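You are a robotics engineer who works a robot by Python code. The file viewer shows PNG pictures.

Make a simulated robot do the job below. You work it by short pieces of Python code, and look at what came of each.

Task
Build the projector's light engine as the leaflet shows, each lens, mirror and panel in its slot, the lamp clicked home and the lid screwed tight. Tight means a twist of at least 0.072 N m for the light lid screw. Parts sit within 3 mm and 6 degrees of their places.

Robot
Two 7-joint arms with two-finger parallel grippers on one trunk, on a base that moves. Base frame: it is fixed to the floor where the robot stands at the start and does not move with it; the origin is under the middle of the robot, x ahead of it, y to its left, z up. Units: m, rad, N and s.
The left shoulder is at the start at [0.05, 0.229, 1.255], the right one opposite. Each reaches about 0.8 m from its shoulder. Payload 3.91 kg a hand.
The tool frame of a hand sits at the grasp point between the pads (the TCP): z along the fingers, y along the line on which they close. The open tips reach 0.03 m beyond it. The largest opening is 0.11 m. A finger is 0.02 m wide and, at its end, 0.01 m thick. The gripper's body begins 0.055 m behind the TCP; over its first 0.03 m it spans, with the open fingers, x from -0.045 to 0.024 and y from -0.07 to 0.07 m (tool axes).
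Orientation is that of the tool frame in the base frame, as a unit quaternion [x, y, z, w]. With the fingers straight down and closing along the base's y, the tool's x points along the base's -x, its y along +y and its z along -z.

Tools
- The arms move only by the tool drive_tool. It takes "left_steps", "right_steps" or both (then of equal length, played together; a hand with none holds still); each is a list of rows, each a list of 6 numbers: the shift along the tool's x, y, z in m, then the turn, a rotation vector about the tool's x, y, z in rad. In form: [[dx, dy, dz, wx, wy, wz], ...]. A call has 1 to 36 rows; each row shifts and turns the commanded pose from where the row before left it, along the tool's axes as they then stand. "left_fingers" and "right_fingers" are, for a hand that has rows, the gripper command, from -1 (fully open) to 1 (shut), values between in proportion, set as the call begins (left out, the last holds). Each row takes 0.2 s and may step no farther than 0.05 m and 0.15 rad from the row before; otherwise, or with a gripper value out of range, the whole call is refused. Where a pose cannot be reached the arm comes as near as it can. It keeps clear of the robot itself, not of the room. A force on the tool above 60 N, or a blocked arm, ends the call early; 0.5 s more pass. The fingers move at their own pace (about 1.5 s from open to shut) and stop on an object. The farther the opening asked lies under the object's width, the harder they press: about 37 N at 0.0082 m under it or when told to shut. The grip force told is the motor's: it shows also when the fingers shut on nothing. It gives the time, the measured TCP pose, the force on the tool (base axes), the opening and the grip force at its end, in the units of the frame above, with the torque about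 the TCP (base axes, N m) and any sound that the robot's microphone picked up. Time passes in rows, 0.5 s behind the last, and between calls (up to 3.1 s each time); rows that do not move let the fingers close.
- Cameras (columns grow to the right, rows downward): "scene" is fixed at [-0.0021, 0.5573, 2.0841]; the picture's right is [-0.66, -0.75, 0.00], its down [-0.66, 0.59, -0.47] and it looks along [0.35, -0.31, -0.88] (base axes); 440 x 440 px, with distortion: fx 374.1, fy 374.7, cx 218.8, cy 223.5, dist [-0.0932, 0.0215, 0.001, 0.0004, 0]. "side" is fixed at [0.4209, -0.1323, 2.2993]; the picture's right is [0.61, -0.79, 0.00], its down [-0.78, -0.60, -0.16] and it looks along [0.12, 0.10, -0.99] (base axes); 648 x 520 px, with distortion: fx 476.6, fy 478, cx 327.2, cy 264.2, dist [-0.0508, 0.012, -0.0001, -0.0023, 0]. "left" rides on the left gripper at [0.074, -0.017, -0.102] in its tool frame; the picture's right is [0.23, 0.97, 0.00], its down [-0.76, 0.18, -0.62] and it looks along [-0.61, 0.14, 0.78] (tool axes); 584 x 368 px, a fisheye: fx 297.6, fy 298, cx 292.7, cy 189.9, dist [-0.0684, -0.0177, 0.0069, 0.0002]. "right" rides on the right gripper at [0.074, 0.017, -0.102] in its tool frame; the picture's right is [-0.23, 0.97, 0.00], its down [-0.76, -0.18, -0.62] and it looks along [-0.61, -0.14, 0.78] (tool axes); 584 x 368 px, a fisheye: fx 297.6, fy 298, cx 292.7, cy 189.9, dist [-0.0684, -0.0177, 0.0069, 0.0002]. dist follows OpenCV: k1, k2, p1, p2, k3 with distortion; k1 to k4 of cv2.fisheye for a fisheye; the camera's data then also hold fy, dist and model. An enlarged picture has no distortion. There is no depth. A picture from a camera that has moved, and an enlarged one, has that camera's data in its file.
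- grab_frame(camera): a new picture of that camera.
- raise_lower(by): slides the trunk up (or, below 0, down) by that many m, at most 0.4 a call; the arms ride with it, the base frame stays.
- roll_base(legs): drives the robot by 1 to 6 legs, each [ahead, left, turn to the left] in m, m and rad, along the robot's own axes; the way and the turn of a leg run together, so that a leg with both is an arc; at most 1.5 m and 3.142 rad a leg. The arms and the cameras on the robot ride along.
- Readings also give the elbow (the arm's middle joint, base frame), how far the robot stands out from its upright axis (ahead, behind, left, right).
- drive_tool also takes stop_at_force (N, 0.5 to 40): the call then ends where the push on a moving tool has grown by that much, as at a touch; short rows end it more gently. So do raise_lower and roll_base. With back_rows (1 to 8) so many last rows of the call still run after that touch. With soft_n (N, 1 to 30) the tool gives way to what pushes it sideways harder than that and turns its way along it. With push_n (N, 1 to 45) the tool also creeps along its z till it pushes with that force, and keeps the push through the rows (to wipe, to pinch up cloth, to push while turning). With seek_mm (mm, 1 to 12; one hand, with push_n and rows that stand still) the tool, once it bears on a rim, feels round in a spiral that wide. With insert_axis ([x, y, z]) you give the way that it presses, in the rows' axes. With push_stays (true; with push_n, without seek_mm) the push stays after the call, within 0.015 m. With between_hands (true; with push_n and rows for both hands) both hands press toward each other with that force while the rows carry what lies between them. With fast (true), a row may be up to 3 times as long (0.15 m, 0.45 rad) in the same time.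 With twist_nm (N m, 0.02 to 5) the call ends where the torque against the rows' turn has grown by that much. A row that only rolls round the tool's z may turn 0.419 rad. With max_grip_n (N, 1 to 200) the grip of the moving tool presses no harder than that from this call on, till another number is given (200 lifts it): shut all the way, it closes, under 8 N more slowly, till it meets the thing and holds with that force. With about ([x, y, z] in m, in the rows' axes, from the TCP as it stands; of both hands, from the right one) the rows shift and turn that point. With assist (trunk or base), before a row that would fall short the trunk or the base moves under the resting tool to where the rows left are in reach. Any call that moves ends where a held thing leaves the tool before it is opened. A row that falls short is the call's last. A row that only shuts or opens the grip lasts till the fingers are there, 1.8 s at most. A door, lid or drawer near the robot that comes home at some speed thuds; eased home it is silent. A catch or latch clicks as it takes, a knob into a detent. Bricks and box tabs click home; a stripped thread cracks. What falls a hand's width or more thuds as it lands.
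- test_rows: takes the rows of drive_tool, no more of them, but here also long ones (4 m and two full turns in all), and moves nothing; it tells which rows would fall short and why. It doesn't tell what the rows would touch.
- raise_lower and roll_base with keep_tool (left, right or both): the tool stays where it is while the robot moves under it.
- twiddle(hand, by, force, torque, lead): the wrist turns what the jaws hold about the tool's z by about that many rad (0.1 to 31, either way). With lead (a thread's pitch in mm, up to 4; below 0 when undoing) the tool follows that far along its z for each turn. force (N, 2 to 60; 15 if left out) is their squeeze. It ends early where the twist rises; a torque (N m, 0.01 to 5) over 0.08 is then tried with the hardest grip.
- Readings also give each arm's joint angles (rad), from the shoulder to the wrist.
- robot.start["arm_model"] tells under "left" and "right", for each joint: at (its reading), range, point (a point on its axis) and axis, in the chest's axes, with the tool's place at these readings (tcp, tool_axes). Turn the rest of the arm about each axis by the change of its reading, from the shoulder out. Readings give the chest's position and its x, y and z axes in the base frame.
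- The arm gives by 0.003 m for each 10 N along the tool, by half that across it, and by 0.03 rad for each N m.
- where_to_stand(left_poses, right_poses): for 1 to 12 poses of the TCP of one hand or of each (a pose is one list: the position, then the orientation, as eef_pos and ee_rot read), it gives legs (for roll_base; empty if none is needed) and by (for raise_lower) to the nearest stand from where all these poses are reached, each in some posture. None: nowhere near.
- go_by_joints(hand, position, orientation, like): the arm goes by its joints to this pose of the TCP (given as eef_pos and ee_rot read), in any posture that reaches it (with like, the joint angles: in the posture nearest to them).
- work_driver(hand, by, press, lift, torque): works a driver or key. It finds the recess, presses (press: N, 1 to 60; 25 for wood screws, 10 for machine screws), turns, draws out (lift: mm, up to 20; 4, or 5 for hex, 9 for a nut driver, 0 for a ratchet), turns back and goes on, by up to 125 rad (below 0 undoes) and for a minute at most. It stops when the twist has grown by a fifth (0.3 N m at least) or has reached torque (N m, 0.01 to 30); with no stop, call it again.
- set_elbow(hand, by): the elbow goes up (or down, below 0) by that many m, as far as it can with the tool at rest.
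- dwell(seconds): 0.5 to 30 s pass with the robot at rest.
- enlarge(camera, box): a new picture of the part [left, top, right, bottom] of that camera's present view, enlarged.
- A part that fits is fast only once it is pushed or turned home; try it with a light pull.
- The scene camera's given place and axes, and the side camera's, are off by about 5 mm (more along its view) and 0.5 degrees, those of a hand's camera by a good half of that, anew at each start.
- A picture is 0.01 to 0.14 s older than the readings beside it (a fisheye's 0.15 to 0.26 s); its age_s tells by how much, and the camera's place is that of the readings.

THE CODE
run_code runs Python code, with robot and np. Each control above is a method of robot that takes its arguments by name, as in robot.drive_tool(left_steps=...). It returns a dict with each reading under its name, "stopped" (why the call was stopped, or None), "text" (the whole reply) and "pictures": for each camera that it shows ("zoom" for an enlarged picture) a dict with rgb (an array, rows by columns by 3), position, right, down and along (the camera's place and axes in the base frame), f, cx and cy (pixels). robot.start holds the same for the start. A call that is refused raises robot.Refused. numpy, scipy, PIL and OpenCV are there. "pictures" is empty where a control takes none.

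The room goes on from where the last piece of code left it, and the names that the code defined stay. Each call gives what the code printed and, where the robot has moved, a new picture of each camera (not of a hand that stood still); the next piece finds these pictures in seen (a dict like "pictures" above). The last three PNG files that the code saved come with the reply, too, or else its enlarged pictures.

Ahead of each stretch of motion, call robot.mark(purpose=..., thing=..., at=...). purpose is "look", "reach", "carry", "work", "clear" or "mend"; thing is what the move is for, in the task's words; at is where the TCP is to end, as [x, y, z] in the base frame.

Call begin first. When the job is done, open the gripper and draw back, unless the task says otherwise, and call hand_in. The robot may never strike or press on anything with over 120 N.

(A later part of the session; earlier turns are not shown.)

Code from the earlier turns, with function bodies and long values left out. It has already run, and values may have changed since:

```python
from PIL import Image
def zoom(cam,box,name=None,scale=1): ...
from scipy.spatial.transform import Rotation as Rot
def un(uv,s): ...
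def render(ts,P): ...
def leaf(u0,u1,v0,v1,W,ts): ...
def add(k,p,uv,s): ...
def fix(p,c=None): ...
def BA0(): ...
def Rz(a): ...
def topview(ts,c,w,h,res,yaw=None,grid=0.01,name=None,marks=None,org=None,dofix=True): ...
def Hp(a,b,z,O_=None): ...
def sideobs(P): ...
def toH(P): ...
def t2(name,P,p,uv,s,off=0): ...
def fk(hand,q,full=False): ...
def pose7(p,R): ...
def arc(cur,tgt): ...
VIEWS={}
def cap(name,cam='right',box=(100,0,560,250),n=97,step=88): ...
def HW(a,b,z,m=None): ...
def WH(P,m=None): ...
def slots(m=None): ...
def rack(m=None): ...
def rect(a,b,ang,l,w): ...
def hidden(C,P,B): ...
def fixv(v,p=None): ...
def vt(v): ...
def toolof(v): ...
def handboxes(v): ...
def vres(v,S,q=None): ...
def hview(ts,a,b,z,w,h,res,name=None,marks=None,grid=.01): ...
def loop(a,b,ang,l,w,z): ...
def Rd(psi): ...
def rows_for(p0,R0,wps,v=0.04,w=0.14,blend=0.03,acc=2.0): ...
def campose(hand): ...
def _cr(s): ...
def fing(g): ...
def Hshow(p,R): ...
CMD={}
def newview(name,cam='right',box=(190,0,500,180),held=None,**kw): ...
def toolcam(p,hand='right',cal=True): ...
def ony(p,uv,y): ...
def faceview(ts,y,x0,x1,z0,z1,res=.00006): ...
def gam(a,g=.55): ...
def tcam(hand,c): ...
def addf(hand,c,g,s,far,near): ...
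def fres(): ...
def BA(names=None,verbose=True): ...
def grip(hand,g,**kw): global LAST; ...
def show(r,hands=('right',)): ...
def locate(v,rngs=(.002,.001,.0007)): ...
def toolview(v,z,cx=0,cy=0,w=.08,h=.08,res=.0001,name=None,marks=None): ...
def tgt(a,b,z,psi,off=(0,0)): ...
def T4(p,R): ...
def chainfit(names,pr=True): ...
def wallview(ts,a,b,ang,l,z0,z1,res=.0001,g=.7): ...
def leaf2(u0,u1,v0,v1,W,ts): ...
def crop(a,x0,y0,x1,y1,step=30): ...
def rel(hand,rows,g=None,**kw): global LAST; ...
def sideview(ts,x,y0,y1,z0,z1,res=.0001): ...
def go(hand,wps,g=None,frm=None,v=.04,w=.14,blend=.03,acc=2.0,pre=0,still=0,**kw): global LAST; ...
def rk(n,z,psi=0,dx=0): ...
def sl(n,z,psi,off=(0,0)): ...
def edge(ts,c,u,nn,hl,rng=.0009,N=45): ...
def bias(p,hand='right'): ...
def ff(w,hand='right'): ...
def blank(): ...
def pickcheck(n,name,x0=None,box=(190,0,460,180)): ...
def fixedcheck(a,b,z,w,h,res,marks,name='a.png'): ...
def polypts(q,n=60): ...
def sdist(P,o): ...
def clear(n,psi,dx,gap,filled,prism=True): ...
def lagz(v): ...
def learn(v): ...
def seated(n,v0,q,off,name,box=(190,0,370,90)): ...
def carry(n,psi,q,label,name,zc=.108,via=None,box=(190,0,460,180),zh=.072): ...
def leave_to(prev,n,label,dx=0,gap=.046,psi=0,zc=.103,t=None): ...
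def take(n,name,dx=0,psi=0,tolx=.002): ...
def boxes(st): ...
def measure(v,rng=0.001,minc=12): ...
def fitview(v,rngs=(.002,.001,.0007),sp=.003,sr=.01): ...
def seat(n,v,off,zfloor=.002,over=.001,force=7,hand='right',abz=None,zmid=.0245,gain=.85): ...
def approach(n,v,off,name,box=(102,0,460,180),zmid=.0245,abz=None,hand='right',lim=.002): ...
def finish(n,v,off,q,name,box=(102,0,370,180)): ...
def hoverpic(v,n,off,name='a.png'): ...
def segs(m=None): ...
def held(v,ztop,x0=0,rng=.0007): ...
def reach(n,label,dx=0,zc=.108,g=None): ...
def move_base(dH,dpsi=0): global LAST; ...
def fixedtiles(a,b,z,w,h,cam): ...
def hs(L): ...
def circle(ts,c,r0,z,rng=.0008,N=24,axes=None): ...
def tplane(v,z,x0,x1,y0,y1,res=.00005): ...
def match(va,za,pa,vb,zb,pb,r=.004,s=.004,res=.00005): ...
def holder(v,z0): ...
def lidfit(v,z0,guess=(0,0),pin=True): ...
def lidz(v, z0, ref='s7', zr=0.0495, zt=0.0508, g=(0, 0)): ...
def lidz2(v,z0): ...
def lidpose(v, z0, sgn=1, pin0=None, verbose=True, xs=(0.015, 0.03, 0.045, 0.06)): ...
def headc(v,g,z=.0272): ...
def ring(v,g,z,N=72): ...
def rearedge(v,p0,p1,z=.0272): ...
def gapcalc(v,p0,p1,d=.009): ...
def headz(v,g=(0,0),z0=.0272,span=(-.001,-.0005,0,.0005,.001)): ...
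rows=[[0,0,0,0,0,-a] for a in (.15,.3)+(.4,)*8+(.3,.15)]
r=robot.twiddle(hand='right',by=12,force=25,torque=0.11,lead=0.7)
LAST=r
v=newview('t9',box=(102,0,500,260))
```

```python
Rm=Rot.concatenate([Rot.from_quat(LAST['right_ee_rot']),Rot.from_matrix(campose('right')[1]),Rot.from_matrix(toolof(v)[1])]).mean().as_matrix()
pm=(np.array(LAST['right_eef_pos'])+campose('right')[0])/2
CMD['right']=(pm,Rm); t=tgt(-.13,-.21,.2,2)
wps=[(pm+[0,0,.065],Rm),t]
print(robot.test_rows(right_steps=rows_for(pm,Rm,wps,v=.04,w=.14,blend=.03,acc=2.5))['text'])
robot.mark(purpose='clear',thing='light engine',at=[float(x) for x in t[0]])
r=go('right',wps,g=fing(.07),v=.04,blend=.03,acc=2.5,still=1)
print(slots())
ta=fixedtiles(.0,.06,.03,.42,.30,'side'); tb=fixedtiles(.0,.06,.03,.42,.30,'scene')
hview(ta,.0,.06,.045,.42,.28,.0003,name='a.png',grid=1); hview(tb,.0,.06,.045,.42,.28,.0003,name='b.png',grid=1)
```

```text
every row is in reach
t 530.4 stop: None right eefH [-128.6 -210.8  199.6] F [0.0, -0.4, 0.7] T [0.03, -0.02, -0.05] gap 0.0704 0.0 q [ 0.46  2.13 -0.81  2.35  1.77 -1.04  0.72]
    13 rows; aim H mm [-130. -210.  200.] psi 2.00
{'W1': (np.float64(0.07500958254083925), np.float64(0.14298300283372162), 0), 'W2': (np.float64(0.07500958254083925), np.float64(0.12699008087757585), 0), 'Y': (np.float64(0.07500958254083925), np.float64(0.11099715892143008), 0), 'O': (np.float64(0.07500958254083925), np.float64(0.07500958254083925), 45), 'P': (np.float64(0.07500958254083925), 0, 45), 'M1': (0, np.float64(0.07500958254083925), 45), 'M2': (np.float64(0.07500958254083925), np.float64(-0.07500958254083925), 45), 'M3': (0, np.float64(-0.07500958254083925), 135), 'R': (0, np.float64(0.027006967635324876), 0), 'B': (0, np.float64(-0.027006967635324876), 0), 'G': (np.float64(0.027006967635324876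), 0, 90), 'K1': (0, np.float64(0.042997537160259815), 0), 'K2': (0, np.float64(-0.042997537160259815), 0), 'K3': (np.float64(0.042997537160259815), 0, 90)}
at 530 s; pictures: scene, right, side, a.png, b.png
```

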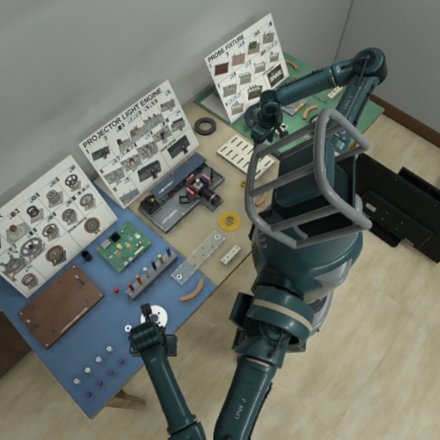

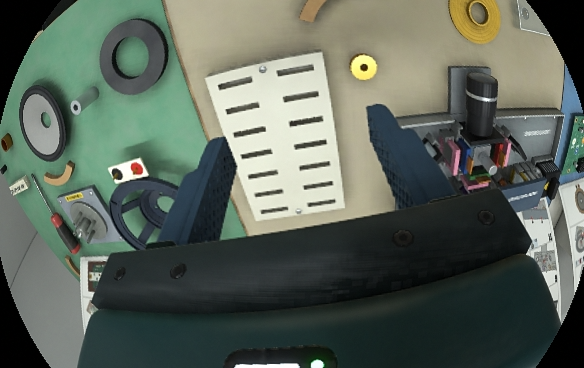

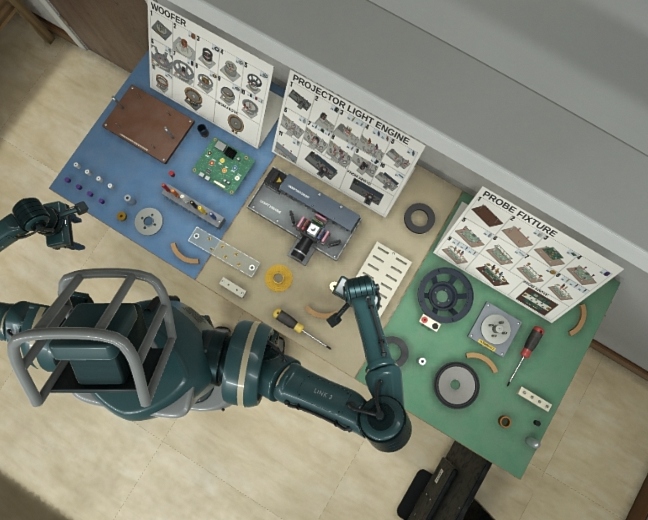

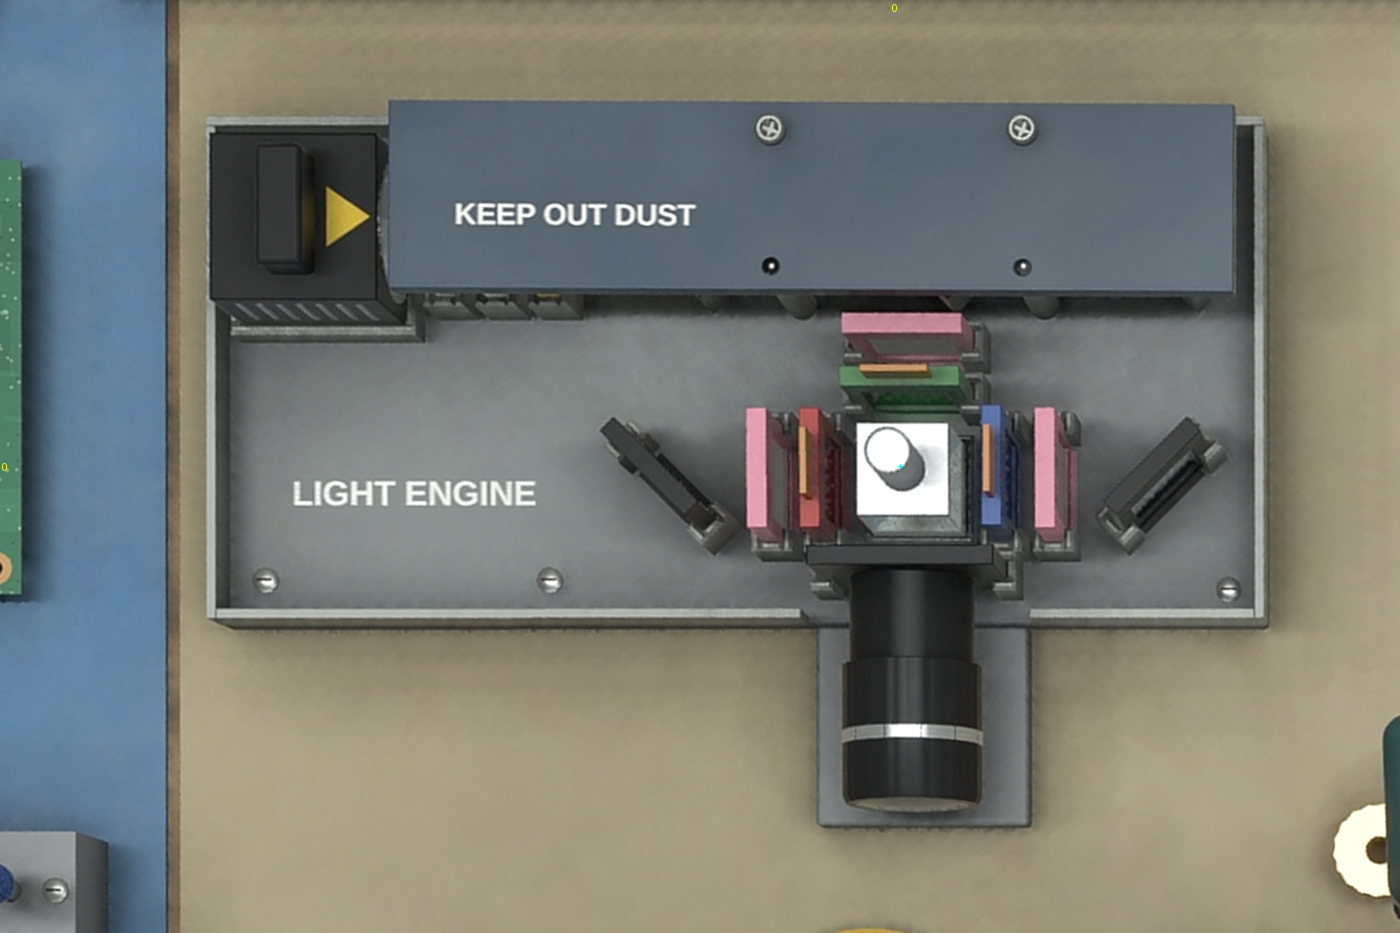

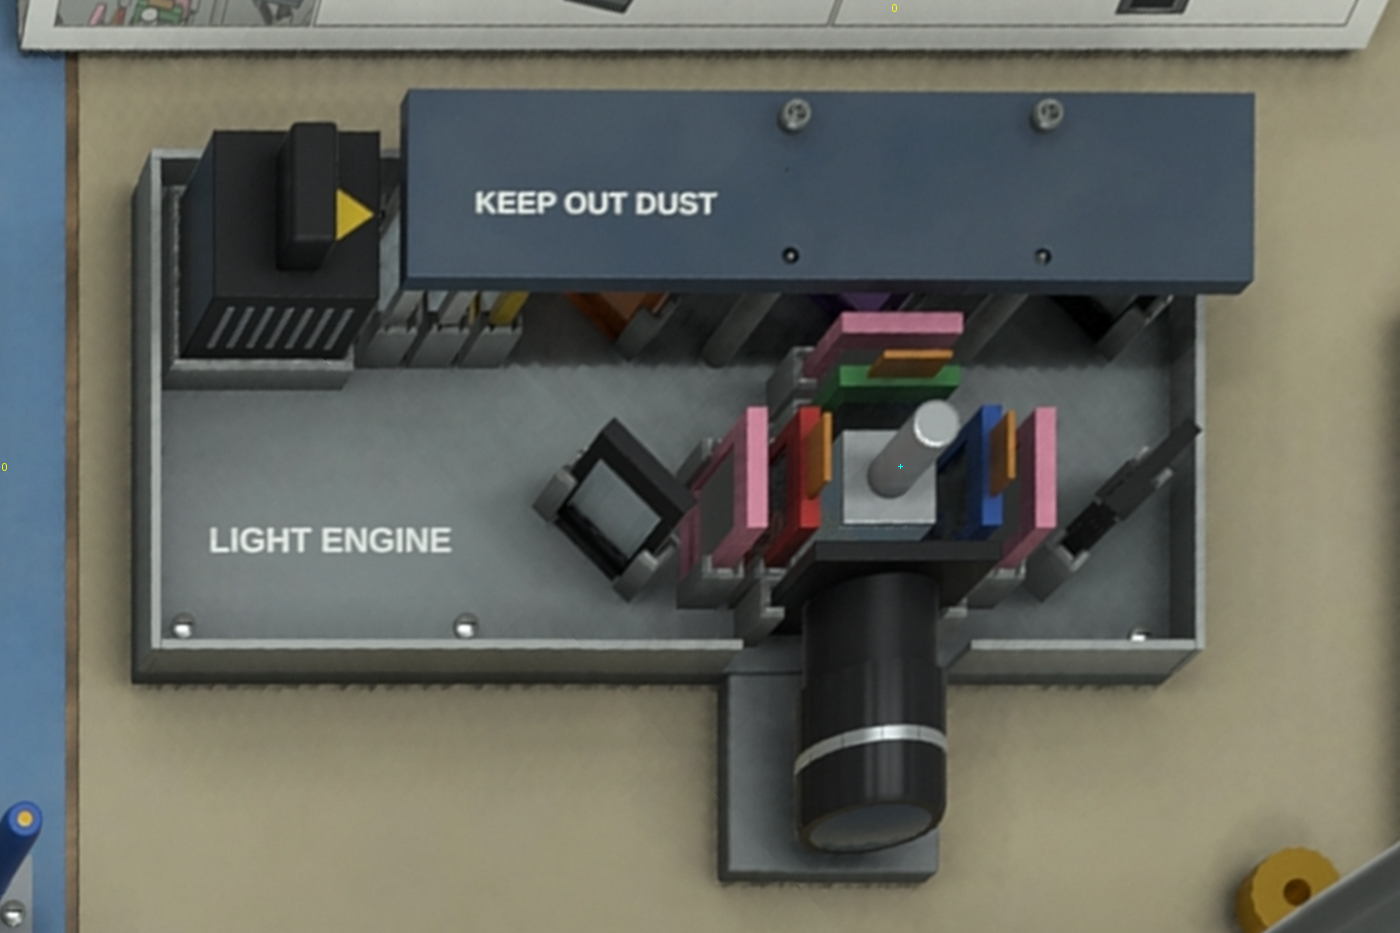

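```python
v=newview('end',box=(420,40,584,220)); ts=vt(v)
im1=wallview(ts,-.06,0,0,.13,-.01,.08,res=.00012)
t2_=VIEWS['s11']
im2=wallview(tb,-.06,0,0,.13,-.01,.08,res=.00012)
Image.fromarray(np.vstack([im1,im2])).save('a.png')
A=robot.start['pictures']['side']['rgb']; B=robot.grab_frame(camera='side')['pictures']['side']['rgb']
Image.fromarray(np.vstack([A[60:490,40:640],B[60:490,40:640]])).resize((1080,1548),Image.LANCZOS).save('b.png')
z=zoom('side',[340,165,395,220]); Image.fromarray(z['rgb']).rotate(31,Image.BICUBIC).resize((900,900),Image.LANCZOS).save('c.png')
```

```text
at 530 s; pictures: a.png, b.png, c.png
```

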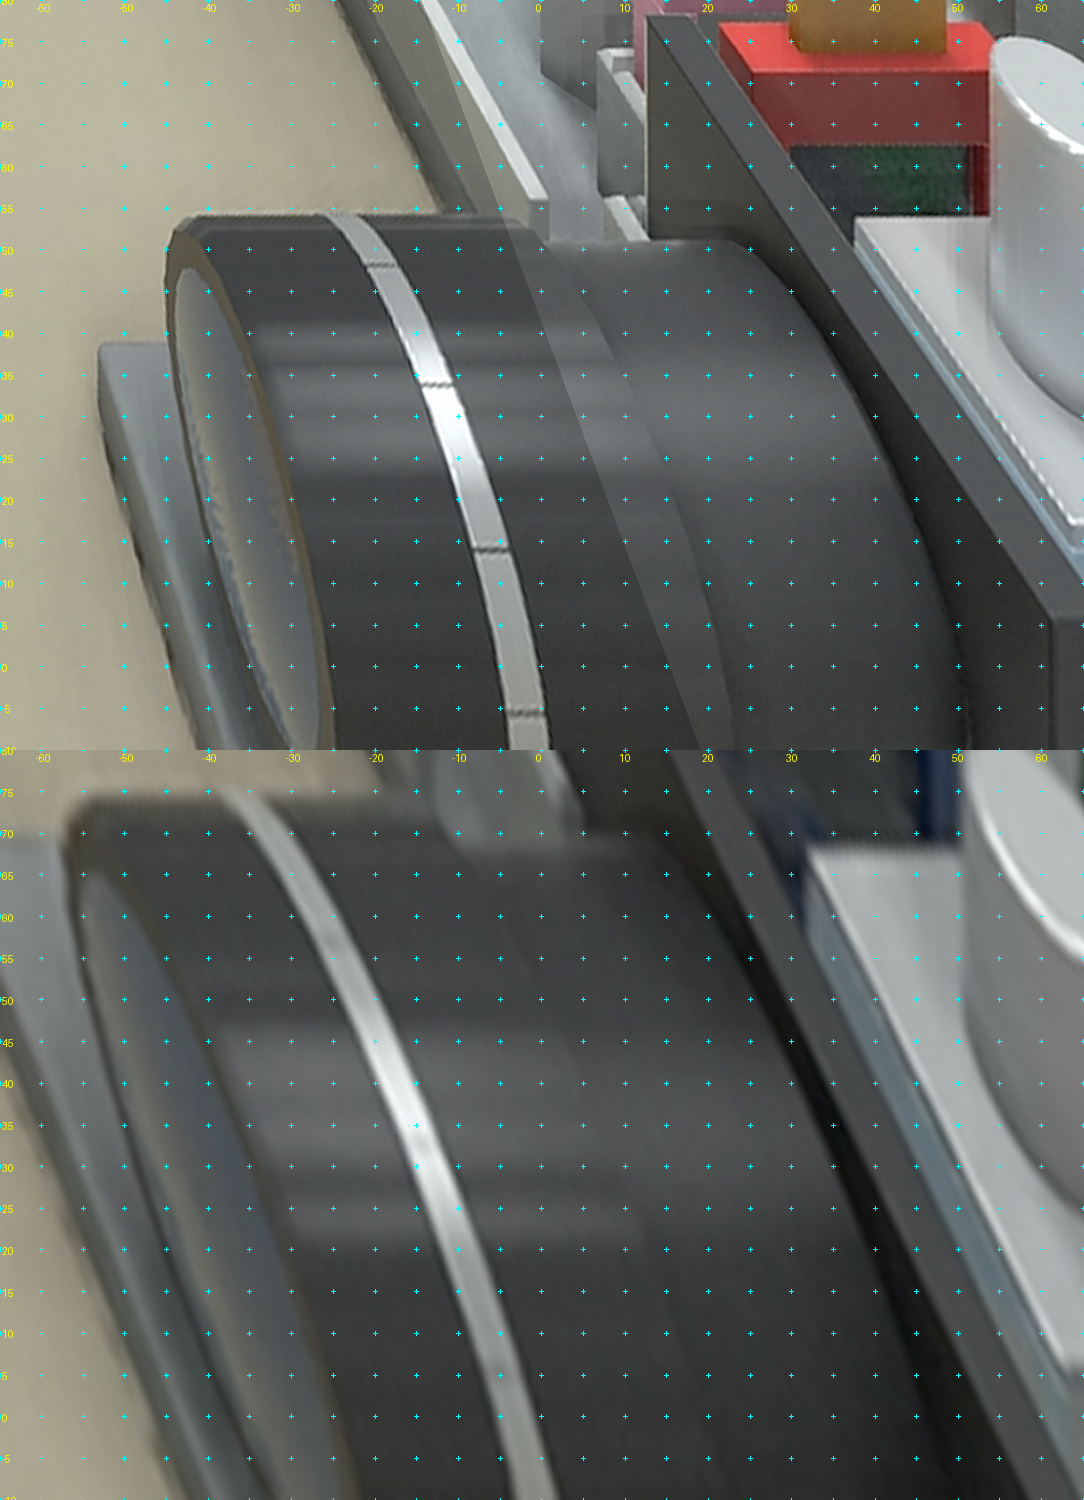

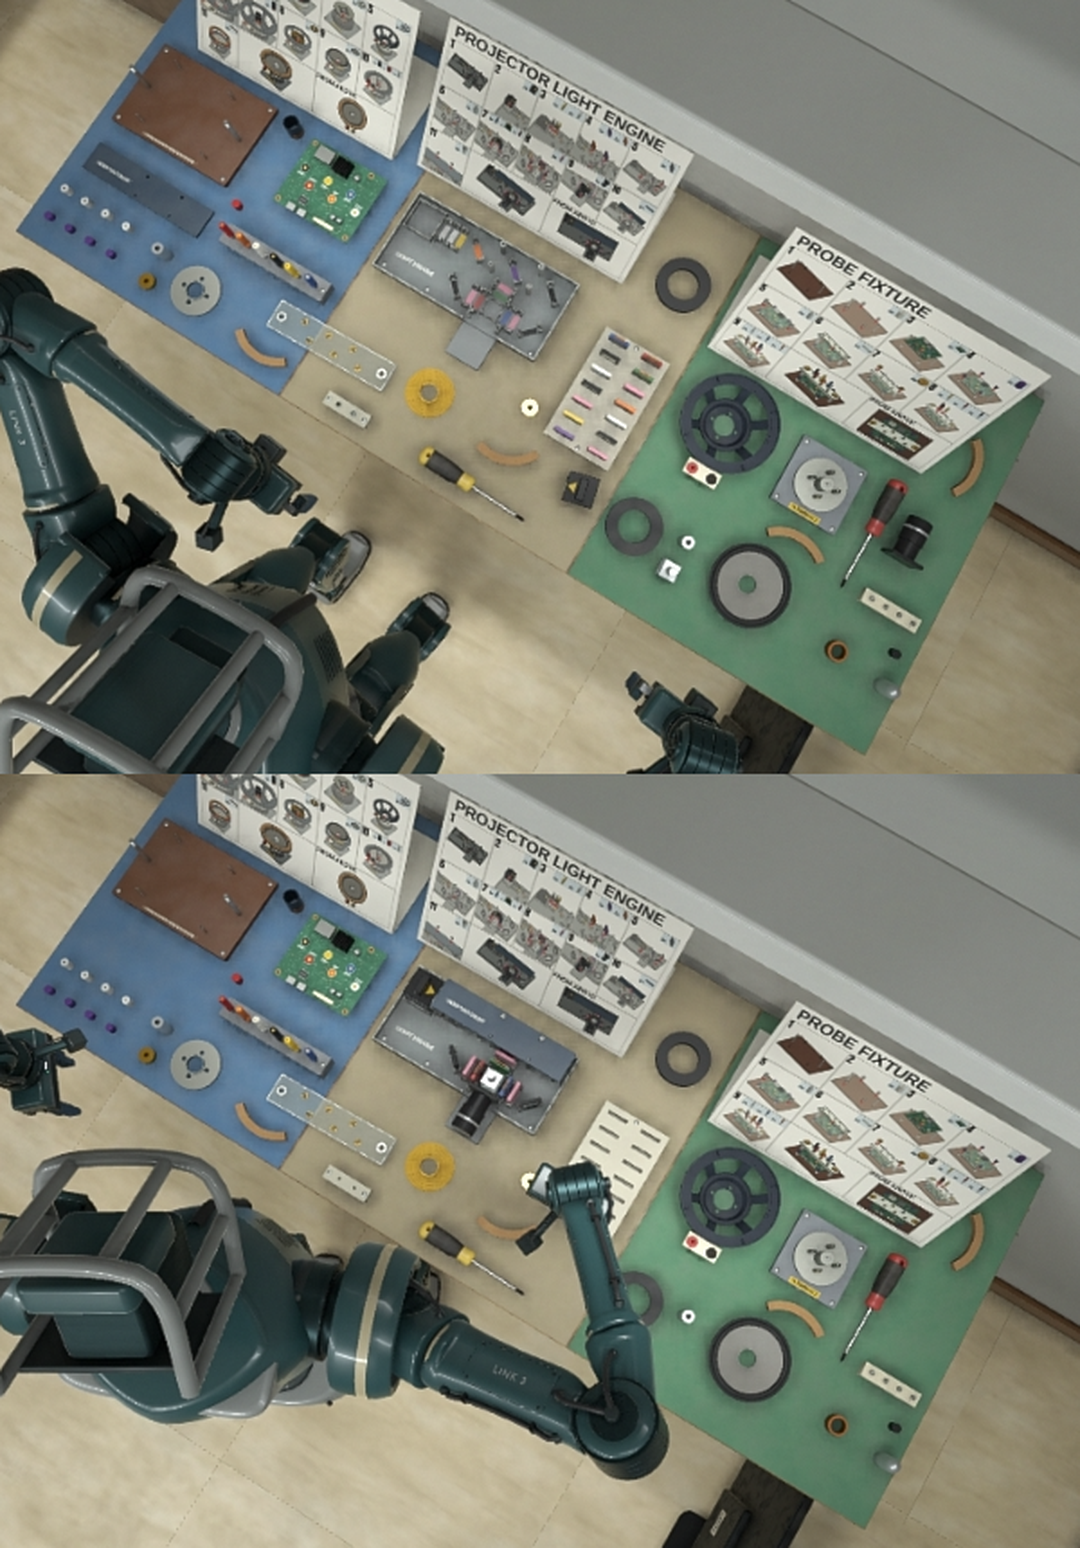

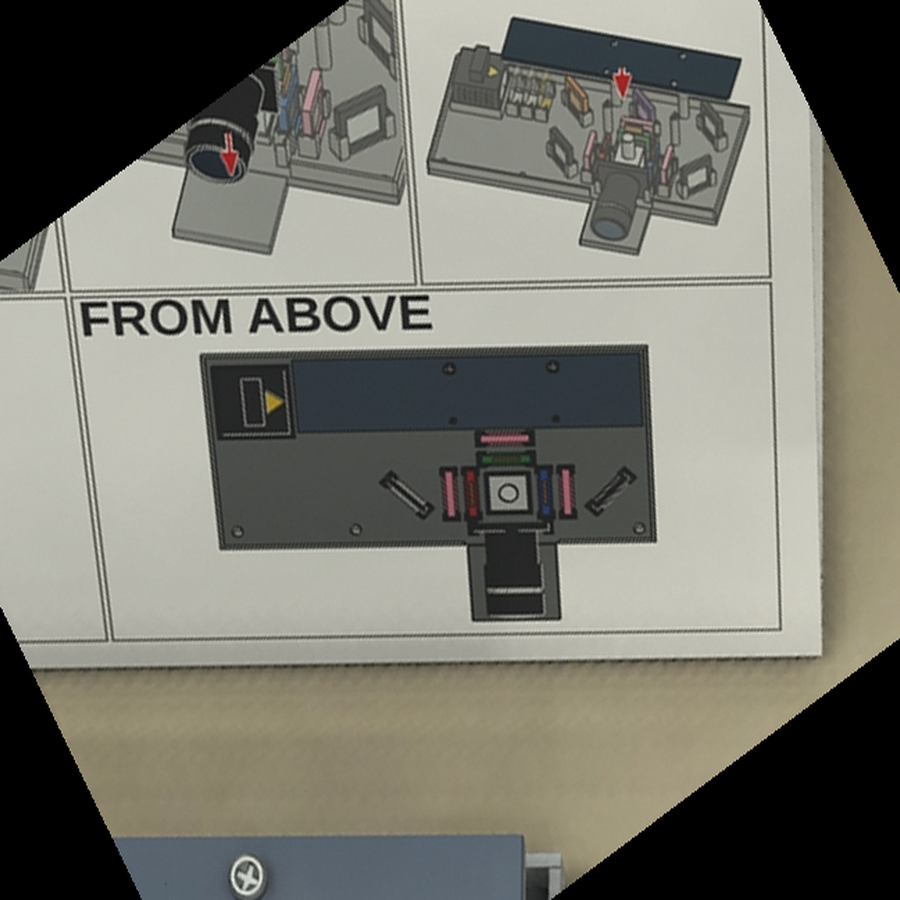

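Request:
hand_in()

```text
Handed in.
```

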